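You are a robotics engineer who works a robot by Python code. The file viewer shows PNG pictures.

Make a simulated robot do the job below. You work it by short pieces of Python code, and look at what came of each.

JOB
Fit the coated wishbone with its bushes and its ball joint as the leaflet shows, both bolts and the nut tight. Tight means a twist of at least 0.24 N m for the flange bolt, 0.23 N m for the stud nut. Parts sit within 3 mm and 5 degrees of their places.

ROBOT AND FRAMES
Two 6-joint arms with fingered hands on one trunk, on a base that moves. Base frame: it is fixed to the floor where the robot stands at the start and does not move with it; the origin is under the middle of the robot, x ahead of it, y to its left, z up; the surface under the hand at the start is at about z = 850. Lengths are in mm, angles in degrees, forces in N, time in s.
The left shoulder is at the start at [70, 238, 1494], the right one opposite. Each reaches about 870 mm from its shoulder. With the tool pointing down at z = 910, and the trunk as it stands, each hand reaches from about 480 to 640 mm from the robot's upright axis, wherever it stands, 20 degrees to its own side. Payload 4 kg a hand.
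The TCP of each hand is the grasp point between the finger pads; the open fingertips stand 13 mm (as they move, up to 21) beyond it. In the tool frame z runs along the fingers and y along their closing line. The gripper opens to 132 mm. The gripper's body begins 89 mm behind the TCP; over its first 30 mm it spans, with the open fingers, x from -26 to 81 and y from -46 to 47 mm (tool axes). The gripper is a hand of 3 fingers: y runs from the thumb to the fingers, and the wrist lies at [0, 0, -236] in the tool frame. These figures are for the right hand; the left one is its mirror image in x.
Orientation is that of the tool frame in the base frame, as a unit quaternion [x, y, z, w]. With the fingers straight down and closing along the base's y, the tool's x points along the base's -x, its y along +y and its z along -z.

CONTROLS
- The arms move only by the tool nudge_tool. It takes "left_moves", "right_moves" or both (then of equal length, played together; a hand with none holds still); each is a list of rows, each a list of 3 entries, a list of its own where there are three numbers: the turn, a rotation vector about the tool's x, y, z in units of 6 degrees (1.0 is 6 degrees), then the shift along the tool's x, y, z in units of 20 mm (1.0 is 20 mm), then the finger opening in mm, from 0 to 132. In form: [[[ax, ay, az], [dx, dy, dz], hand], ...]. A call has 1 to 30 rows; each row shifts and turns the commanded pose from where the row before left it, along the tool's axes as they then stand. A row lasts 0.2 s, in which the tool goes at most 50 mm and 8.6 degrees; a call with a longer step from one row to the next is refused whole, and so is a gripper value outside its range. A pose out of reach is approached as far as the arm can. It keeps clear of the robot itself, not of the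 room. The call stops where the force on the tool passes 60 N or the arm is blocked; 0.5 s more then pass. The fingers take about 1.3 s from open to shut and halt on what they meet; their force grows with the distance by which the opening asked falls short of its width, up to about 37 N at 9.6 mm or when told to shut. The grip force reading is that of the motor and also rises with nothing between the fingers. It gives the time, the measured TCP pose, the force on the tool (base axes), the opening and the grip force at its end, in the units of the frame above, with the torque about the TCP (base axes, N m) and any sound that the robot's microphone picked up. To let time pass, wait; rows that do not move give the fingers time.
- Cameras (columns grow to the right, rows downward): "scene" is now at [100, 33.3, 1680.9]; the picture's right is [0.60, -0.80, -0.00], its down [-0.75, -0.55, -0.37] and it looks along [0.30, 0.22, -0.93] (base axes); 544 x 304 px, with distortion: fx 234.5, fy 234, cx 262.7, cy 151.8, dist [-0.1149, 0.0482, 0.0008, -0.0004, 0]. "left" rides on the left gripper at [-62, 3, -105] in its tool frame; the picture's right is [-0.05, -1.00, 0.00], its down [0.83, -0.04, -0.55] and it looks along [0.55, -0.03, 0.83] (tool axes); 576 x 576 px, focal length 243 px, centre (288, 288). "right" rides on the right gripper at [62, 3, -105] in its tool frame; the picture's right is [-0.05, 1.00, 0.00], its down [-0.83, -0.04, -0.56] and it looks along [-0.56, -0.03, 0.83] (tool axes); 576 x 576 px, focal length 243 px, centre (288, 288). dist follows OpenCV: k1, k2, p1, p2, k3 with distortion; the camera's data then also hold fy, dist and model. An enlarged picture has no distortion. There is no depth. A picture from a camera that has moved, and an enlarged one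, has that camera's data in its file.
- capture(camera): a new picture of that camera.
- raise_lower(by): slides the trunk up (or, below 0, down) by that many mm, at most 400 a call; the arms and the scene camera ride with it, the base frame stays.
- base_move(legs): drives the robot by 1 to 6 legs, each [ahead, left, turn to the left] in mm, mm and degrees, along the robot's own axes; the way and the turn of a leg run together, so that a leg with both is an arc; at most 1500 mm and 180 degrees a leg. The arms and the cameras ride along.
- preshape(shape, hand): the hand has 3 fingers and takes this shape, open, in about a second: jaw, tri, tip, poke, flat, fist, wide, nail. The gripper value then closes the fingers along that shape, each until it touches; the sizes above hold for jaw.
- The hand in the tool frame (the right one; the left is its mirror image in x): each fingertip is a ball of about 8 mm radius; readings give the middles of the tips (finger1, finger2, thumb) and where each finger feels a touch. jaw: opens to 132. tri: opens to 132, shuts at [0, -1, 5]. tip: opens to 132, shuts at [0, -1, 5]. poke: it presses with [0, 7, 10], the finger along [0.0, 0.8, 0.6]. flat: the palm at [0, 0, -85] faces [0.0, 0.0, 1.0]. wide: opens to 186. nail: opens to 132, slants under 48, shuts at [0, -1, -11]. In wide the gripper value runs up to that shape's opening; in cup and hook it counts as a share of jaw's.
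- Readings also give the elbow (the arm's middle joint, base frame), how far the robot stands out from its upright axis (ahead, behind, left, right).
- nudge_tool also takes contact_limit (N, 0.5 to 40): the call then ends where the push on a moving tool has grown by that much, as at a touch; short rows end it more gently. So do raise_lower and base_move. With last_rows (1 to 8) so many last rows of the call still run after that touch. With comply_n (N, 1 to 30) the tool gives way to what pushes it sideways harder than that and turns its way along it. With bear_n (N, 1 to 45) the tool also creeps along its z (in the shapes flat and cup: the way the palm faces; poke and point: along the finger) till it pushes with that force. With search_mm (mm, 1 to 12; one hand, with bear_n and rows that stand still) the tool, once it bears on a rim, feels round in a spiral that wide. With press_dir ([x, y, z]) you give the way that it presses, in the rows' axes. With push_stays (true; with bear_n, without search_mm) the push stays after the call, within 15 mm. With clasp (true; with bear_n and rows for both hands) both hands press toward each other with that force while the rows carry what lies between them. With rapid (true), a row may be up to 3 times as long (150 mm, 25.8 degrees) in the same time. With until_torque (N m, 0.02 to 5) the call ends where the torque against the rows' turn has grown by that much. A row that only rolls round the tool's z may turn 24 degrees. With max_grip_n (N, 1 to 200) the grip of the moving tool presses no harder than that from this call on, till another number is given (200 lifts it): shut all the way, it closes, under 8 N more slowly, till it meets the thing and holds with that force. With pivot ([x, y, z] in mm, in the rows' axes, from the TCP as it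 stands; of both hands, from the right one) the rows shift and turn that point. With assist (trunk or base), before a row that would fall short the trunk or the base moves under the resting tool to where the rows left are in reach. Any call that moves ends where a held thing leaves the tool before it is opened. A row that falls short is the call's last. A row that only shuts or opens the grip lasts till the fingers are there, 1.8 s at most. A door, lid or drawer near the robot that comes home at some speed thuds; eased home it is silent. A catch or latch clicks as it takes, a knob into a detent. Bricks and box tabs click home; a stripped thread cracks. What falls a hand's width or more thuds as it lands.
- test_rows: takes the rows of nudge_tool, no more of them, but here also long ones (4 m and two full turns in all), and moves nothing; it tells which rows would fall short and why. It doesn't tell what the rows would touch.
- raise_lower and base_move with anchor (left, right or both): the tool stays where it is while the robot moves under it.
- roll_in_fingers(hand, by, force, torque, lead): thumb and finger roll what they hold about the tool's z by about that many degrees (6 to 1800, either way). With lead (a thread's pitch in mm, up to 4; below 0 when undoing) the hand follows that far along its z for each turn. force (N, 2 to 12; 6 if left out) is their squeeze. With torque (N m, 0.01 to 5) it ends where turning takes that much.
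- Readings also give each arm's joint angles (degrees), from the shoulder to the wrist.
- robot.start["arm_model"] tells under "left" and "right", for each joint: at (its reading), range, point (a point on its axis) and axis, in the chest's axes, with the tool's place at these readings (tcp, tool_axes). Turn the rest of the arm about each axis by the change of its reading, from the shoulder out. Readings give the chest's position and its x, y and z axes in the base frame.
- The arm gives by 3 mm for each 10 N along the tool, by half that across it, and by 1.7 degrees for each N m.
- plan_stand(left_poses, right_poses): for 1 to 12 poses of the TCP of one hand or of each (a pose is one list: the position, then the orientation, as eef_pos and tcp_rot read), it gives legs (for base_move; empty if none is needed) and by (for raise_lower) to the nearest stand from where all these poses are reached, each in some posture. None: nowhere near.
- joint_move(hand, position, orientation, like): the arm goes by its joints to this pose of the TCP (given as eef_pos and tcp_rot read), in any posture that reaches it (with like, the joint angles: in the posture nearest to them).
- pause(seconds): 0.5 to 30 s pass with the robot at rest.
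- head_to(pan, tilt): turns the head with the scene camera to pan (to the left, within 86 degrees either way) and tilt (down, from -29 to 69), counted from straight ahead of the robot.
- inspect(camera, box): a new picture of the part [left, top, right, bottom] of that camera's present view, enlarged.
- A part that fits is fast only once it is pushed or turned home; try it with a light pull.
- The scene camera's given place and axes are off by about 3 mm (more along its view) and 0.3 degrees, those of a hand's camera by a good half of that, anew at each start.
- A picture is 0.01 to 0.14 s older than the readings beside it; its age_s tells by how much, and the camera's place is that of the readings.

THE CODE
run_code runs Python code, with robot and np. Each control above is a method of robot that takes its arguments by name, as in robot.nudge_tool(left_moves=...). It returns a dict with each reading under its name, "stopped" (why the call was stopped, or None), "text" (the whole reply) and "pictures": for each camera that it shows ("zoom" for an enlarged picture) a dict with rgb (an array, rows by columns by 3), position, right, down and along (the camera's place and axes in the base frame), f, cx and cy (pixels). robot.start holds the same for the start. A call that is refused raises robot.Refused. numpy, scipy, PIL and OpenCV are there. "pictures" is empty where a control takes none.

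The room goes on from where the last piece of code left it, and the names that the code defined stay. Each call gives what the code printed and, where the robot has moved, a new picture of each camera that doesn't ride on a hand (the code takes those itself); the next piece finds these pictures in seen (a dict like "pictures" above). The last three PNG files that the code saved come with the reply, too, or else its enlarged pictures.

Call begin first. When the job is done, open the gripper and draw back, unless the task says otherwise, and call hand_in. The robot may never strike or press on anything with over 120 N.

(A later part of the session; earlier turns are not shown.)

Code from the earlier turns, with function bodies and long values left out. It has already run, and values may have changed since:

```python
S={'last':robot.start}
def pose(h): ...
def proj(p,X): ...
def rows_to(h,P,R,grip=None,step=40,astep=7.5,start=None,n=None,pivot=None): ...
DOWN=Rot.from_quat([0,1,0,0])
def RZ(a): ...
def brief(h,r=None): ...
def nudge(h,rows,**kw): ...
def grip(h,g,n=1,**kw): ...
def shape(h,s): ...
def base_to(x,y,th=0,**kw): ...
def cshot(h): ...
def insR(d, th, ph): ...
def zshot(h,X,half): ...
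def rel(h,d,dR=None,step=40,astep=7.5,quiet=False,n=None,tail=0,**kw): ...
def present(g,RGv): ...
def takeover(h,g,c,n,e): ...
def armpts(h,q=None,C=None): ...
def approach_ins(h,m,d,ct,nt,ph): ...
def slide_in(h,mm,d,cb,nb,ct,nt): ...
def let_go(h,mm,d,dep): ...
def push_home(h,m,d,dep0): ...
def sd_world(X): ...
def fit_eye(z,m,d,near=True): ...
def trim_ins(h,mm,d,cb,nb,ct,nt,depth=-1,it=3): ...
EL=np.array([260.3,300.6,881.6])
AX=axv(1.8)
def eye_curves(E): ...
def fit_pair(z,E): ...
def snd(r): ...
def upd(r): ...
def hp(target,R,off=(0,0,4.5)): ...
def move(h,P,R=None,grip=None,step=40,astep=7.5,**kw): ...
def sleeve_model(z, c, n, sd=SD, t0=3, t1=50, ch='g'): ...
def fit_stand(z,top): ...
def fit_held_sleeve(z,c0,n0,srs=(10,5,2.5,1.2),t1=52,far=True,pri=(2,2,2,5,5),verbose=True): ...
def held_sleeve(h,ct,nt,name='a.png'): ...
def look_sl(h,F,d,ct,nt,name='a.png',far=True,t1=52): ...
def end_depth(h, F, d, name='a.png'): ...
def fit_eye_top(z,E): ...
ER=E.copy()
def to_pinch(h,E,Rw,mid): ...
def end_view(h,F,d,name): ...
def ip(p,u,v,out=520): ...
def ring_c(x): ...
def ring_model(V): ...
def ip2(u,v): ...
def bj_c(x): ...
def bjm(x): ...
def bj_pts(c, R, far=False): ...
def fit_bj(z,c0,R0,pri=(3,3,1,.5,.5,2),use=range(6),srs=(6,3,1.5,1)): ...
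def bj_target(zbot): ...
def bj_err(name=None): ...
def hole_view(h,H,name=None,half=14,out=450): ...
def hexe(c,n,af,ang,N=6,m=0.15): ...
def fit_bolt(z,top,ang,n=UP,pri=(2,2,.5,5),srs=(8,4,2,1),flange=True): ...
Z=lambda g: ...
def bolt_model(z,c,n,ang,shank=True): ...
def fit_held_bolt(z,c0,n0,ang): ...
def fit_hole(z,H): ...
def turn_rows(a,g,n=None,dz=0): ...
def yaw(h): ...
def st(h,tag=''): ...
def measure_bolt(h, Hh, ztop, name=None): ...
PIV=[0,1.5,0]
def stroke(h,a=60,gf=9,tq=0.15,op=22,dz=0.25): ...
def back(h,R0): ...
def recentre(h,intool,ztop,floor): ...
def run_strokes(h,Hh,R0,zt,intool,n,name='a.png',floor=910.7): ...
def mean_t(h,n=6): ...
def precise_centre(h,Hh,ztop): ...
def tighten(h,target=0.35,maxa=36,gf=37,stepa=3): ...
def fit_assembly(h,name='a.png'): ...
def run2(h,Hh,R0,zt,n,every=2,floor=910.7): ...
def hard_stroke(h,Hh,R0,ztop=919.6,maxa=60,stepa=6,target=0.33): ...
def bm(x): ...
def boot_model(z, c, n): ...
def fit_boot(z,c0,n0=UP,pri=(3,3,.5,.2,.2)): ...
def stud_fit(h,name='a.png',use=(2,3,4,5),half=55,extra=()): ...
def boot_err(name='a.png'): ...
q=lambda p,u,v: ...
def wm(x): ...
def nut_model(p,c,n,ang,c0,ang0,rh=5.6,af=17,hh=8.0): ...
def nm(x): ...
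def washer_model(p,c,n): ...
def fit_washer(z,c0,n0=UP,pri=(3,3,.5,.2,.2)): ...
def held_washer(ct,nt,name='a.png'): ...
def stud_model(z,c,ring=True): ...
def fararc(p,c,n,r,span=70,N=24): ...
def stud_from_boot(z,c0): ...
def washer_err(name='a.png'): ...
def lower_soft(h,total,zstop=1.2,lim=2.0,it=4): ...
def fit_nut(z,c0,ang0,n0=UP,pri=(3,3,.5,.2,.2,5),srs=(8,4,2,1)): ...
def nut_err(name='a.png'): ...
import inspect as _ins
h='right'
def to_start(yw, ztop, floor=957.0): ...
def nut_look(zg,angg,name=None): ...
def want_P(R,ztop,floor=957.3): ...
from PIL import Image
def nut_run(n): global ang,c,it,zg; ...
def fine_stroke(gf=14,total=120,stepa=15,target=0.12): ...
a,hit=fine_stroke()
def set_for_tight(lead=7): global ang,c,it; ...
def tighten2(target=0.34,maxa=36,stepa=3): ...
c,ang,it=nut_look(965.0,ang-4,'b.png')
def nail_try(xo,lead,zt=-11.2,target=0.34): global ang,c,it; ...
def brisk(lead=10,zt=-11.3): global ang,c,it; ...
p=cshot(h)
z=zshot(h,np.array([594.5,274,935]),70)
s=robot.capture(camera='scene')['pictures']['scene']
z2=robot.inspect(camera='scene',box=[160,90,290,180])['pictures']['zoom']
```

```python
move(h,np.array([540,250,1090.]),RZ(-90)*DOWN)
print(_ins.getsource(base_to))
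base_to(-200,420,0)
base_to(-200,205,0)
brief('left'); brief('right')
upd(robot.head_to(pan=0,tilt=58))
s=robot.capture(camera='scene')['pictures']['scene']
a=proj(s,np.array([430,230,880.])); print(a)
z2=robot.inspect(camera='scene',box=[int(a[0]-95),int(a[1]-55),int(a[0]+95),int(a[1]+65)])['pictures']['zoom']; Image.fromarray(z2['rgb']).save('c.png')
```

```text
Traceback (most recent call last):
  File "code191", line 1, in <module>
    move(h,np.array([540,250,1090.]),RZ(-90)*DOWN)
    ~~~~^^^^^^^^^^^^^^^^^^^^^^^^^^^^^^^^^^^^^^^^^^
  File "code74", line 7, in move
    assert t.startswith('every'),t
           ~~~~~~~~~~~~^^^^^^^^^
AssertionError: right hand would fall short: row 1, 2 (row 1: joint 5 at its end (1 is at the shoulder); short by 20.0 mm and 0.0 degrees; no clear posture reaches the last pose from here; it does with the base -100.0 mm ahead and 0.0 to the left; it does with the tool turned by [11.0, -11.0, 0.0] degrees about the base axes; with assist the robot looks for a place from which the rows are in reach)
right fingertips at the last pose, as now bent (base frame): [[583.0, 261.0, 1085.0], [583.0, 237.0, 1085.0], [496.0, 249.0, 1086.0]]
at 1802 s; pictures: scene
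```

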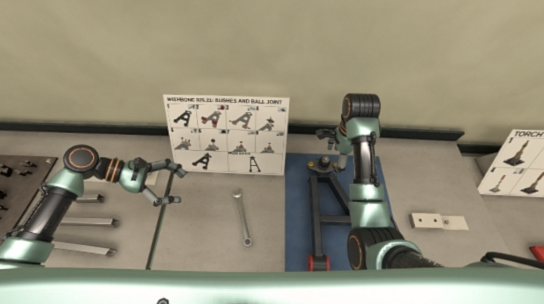

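```python
upd(robot.raise_lower(by=25)); brief('right')
base_to(-200,440,0)
base_to(-200,205,0)
brief('left'); brief('right')
s=robot.capture(camera='scene')['pictures']['scene']
a=proj(s,np.array([430,230,880.])); print(a)
z2=robot.inspect(camera='scene',box=[int(a[0]-95),int(a[1]-55),int(a[0]+95),int(a[1]+65)])['pictures']['zoom']; Image.fromarray(z2['rgb']).save('c.png')
```

```text
right t 1802.7 pos [ 559.6  262.  1046.3] z [ 0. -0. -1.] y [ 1.  0. -0.] F [-0.3, -0.2, -0.5] T [-0.03, -0.02, 0.01] gap 69.8 gf 0.0 q [17.1, -1.1, 0.0, 95.8, -1.3, -112.7, 3.9] 
base [-204.9, 450.5, 0.1] None
base [-200.0, 205.4, -0.0] None
left t 1807.5 pos [ 183.1  439.5 1089.9] z [ 0.02 -0.82 -0.57] y [ 1.    0.02 -0.  ] F [-0.4, 0.1, 0.4] T [0.02, 0.02, -0.01] gap 59.5 gf 0.0 q [-9.1, 42.2, 0.0, 102.8, 96.0, -82.5, 6.0] 
right t 1807.5 pos [ 295.6  -25.6 1046.6] z [ 0. -0. -1.] y [ 1.   -0.07  0.  ] F [0.6, 0.3, -0.1] T [-0.01, -0.01, 0.0] gap 69.8 gf 0.1 q [17.0, -1.0, 0.0, 96.0, -1.2, -112.7, 3.9] 
[256.92 150.41]
at 1808 s; pictures: scene, c.png
```

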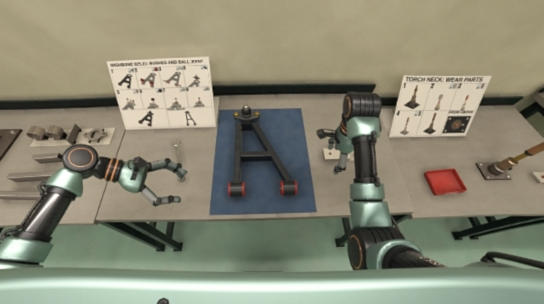

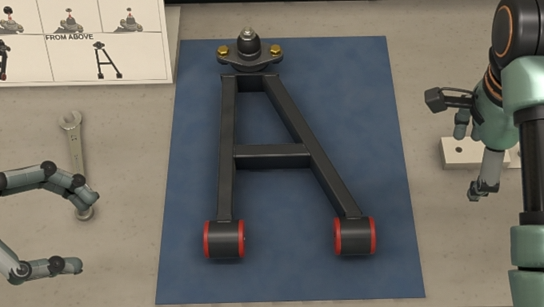

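```python
print(AX,EL,ER)
AXp=np.array(AX)*np.sign(AX[1])
for hh,E,sg in (('left',EL,1),('right',ER,-1)):
    d=-sg*AXp
    P=np.array(E)+[0,sg*75,72]; R=insR(d,33,0)
    rows=rows_to(hh,P,R,None,40,7.5)
    print(hh,len(rows),np.degrees((R*pose(hh)[1].inv()).magnitude()),robot.test_rows(**{hh+'_moves':rows[:30]})['text'][:400])
```

```text
[-0.03  1.    0.  ] [260.3 300.6 881.6] [266.36 109.19 882.04]
left 5 2.1583424603452257 every row is in reach
left fingertips at the last pose, as now bent (base frame): [[297.0, 366.0, 961.0], [297.0, 379.0, 941.0], [220.0, 371.0, 952.0]]
right 8 57.3491372237448 every row is in reach
right fingertips at the last pose, as now bent (base frame): [[310.0, 47.0, 961.0], [311.0, 34.0, 941.0], [224.0, 37.0, 952.0]]
at 1808 s; pictures: scene
```

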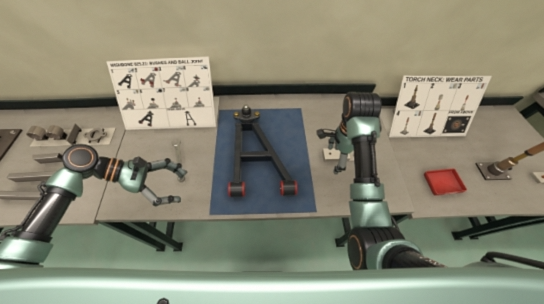

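```python
for hh,E,sg,nm in (('left',EL,1,'a.png'),('right',ER,-1,'b.png')):
    d=-sg*AXp
    P=np.array(E)+[0,sg*75,72]; R=insR(d,33,0)
    move(hh,P,R)
    F=np.array(E)-d*28.6
    x=end_view(hh,F,d,nm); print(hh,x,x-F)
p=cshot('left'); q=cshot('right')
zl=zshot('left',np.array(ER)+AXp*28.6,45); zr=zshot('right',np.array(EL)-AXp*28.6,45)
Image.fromarray(np.hstack([zl['rgb'],zr['rgb']])).save('c.png')
```

```text
left t 1809.1 pos [258.7 374.  954.1] z [ 0.02 -0.84 -0.55] y [ 1.    0.02 -0.  ] F [0.2, 0.1, -0.4] T [0.03, 0.02, 0.02] gap 59.5 gf 0.1 q [10.8, 15.2, 0.0, 64.6, 72.0, -87.0, -14.5] 
left [259.46 329.38 881.53] [ 0.05  0.2  -0.07]
right t 1811.3 pos [267.   34.  954.2] z [-0.03  0.84 -0.54] y [ 1.    0.03 -0.  ] F [-0.7, -0.6, 0.4] T [-0.02, -0.01, -0.02] gap 69.9 gf 0.1 q [15.1, 15.2, 0.0, 58.3, 70.9, -89.8, -18.5] 
right [266.46  81.76 881.96] [-0.8   1.15 -0.08]
at 1811 s; pictures: scene, a.png, b.png, c.png
```

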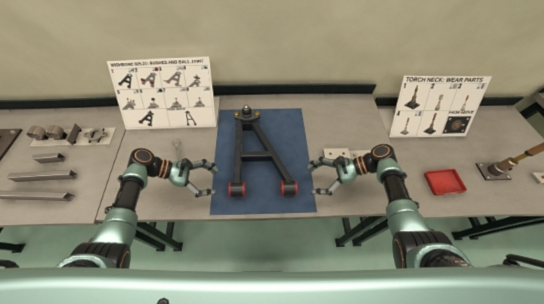

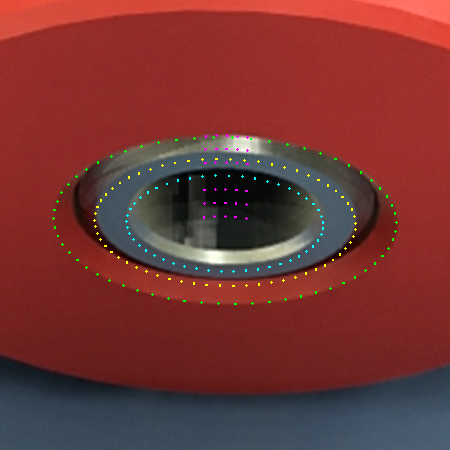

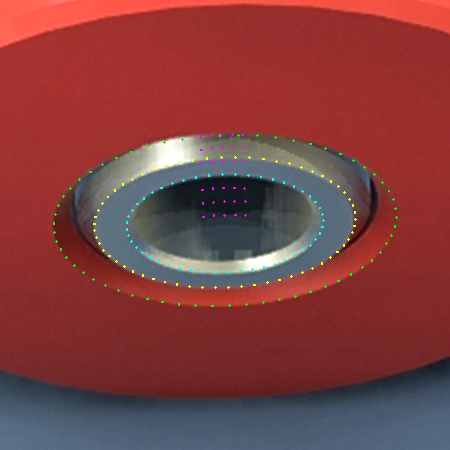

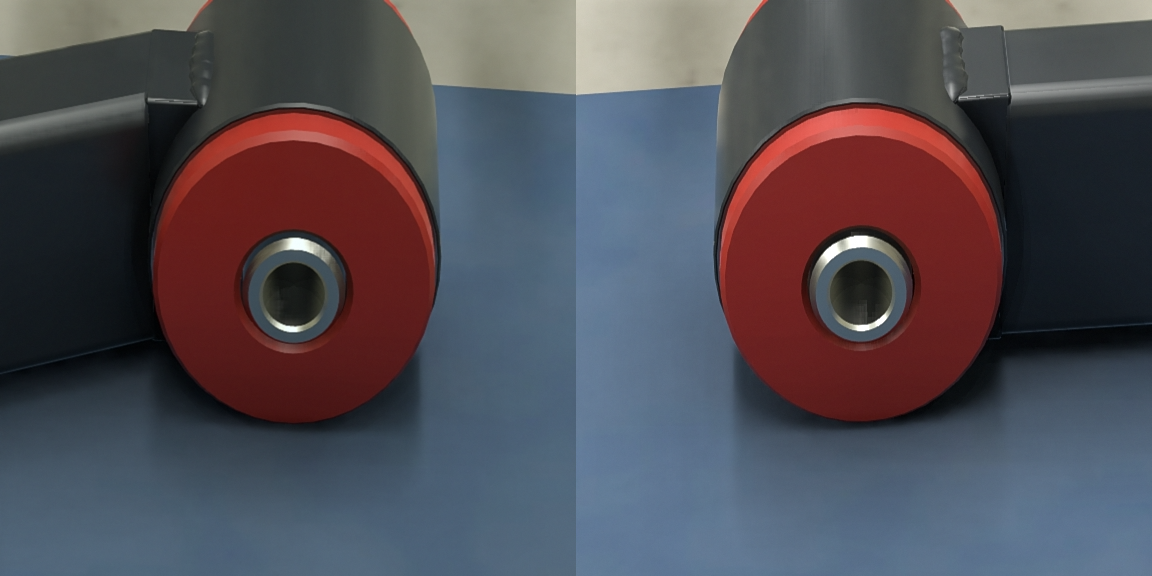

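```python
for hh,sg in (('left',1),('right',-1)):
    P,R=pose(hh)
    move(hh,P+[-60,sg*70,130],R)
    grip(hh,100)
base_to(-300,205,0)
upd(robot.pause(seconds=1)); brief('left'); brief('right')
s=robot.capture(camera='scene')['pictures']['scene']
a=proj(s,np.array([430,230,880.]))
z2=robot.inspect(camera='scene',box=[int(a[0]-110),int(a[1]-60),int(a[0]+110),int(a[1]+65)])['pictures']['zoom']; Image.fromarray(z2['rgb']).save('c.png')
```

```text
left t 1812.8 pos [ 195.8  445.3 1083.9] z [ 0.02 -0.84 -0.55] y [ 1.    0.02 -0.  ] F [-0.5, -1.0, 1.0] T [0.02, 0.01, -0.01] gap 59.5 gf 0.1 q [-5.9, 39.7, 0.0, 97.5, 96.2, -84.7, 3.3] 
right t 1815.3 pos [ 207.1  -37.7 1081.7] z [-0.03  0.84 -0.55] y [ 1.    0.03 -0.01] F [0.2, -0.3, 0.2] T [-0.02, 0.01, 0.0] gap 69.8 gf 0.0 q [-1.0, 37.3, 0.0, 92.4, 94.2, -90.9, 0.7] 
base [-300.9, 204.4, 0.2] None
left t 1819.1 pos [  96.3  443.6 1083.7] z [ 0.02 -0.84 -0.54] y [ 1.    0.03 -0.  ] F [0.0, -0.8, -0.6] T [-0.01, -0.02, 0.03] gap 97.2 gf 0.1 q [-5.9, 39.6, 0.0, 97.4, 96.1, -84.7, 3.2] 
right t 1819.1 pos [ 107.1  -38.5 1082.2] z [-0.03  0.84 -0.55] y [ 1.    0.03 -0.  ] F [-0.1, -0.5, -0.2] T [-0.01, 0.01, 0.0] gap 98.7 gf 0.1 q [-1.0, 37.3, 0.0, 92.3, 94.3, -90.9, 0.6]
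at 1819 s; pictures: scene, c.png
```

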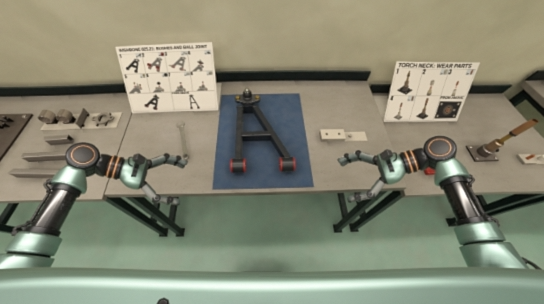

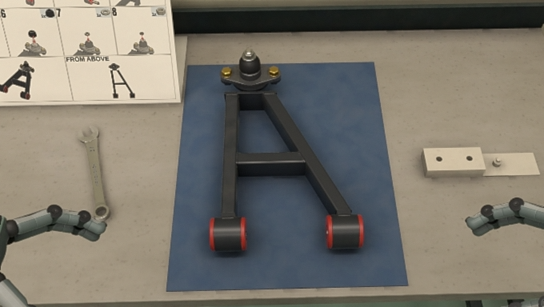

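```python
z2=robot.inspect(camera='scene',box=[315,118,375,152])['pictures']['zoom']; Image.fromarray(z2['rgb']).save('a.png')
s=robot.capture(camera='scene')['pictures']['scene']
p=cshot('right'); Image.fromarray(p['rgb']).save('b.png')
s0=robot.start['pictures']['scene']; Image.fromarray(s0['rgb']).resize((1088,608)).save('c.png')
```

```text
at 1819 s; pictures: a.png, b.png, c.png
```

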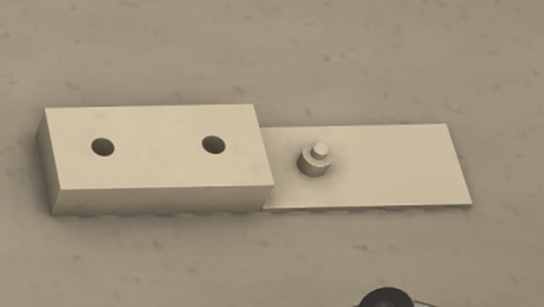

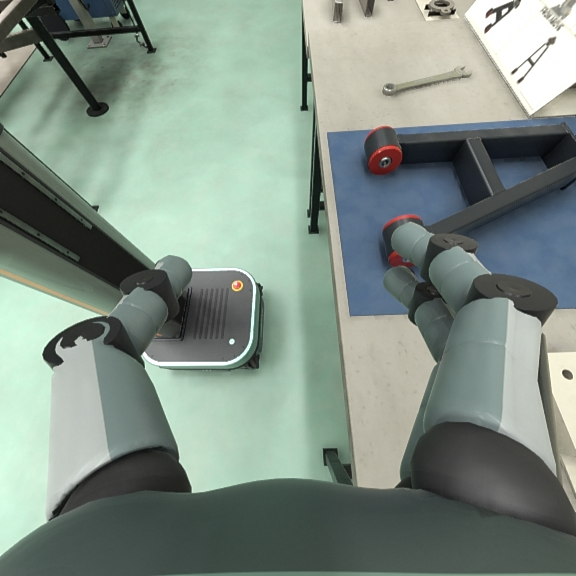

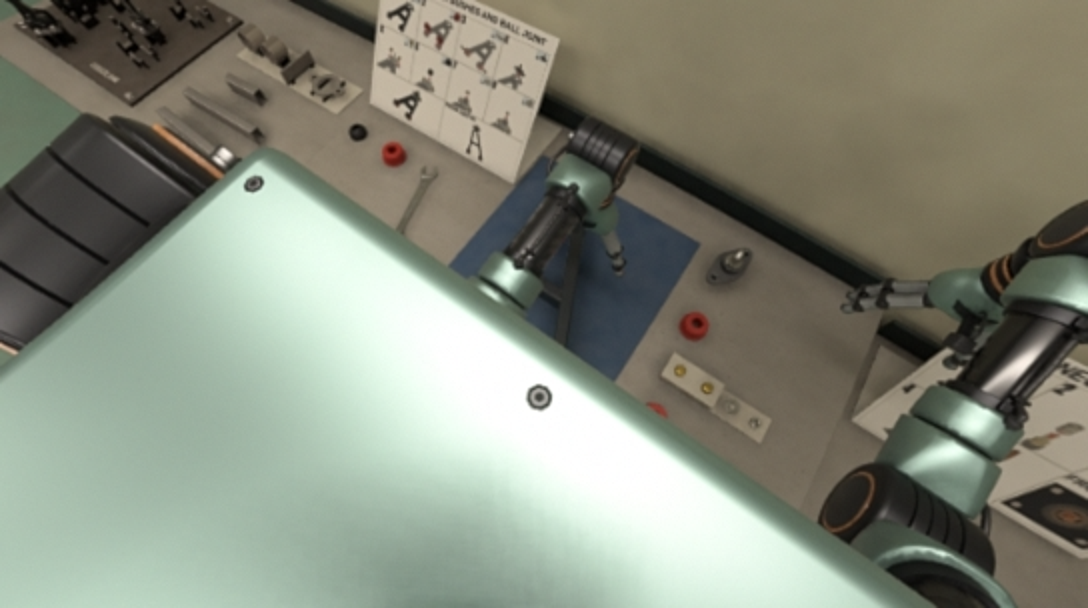

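Request:
hand_in()

```text
Handed in.
```

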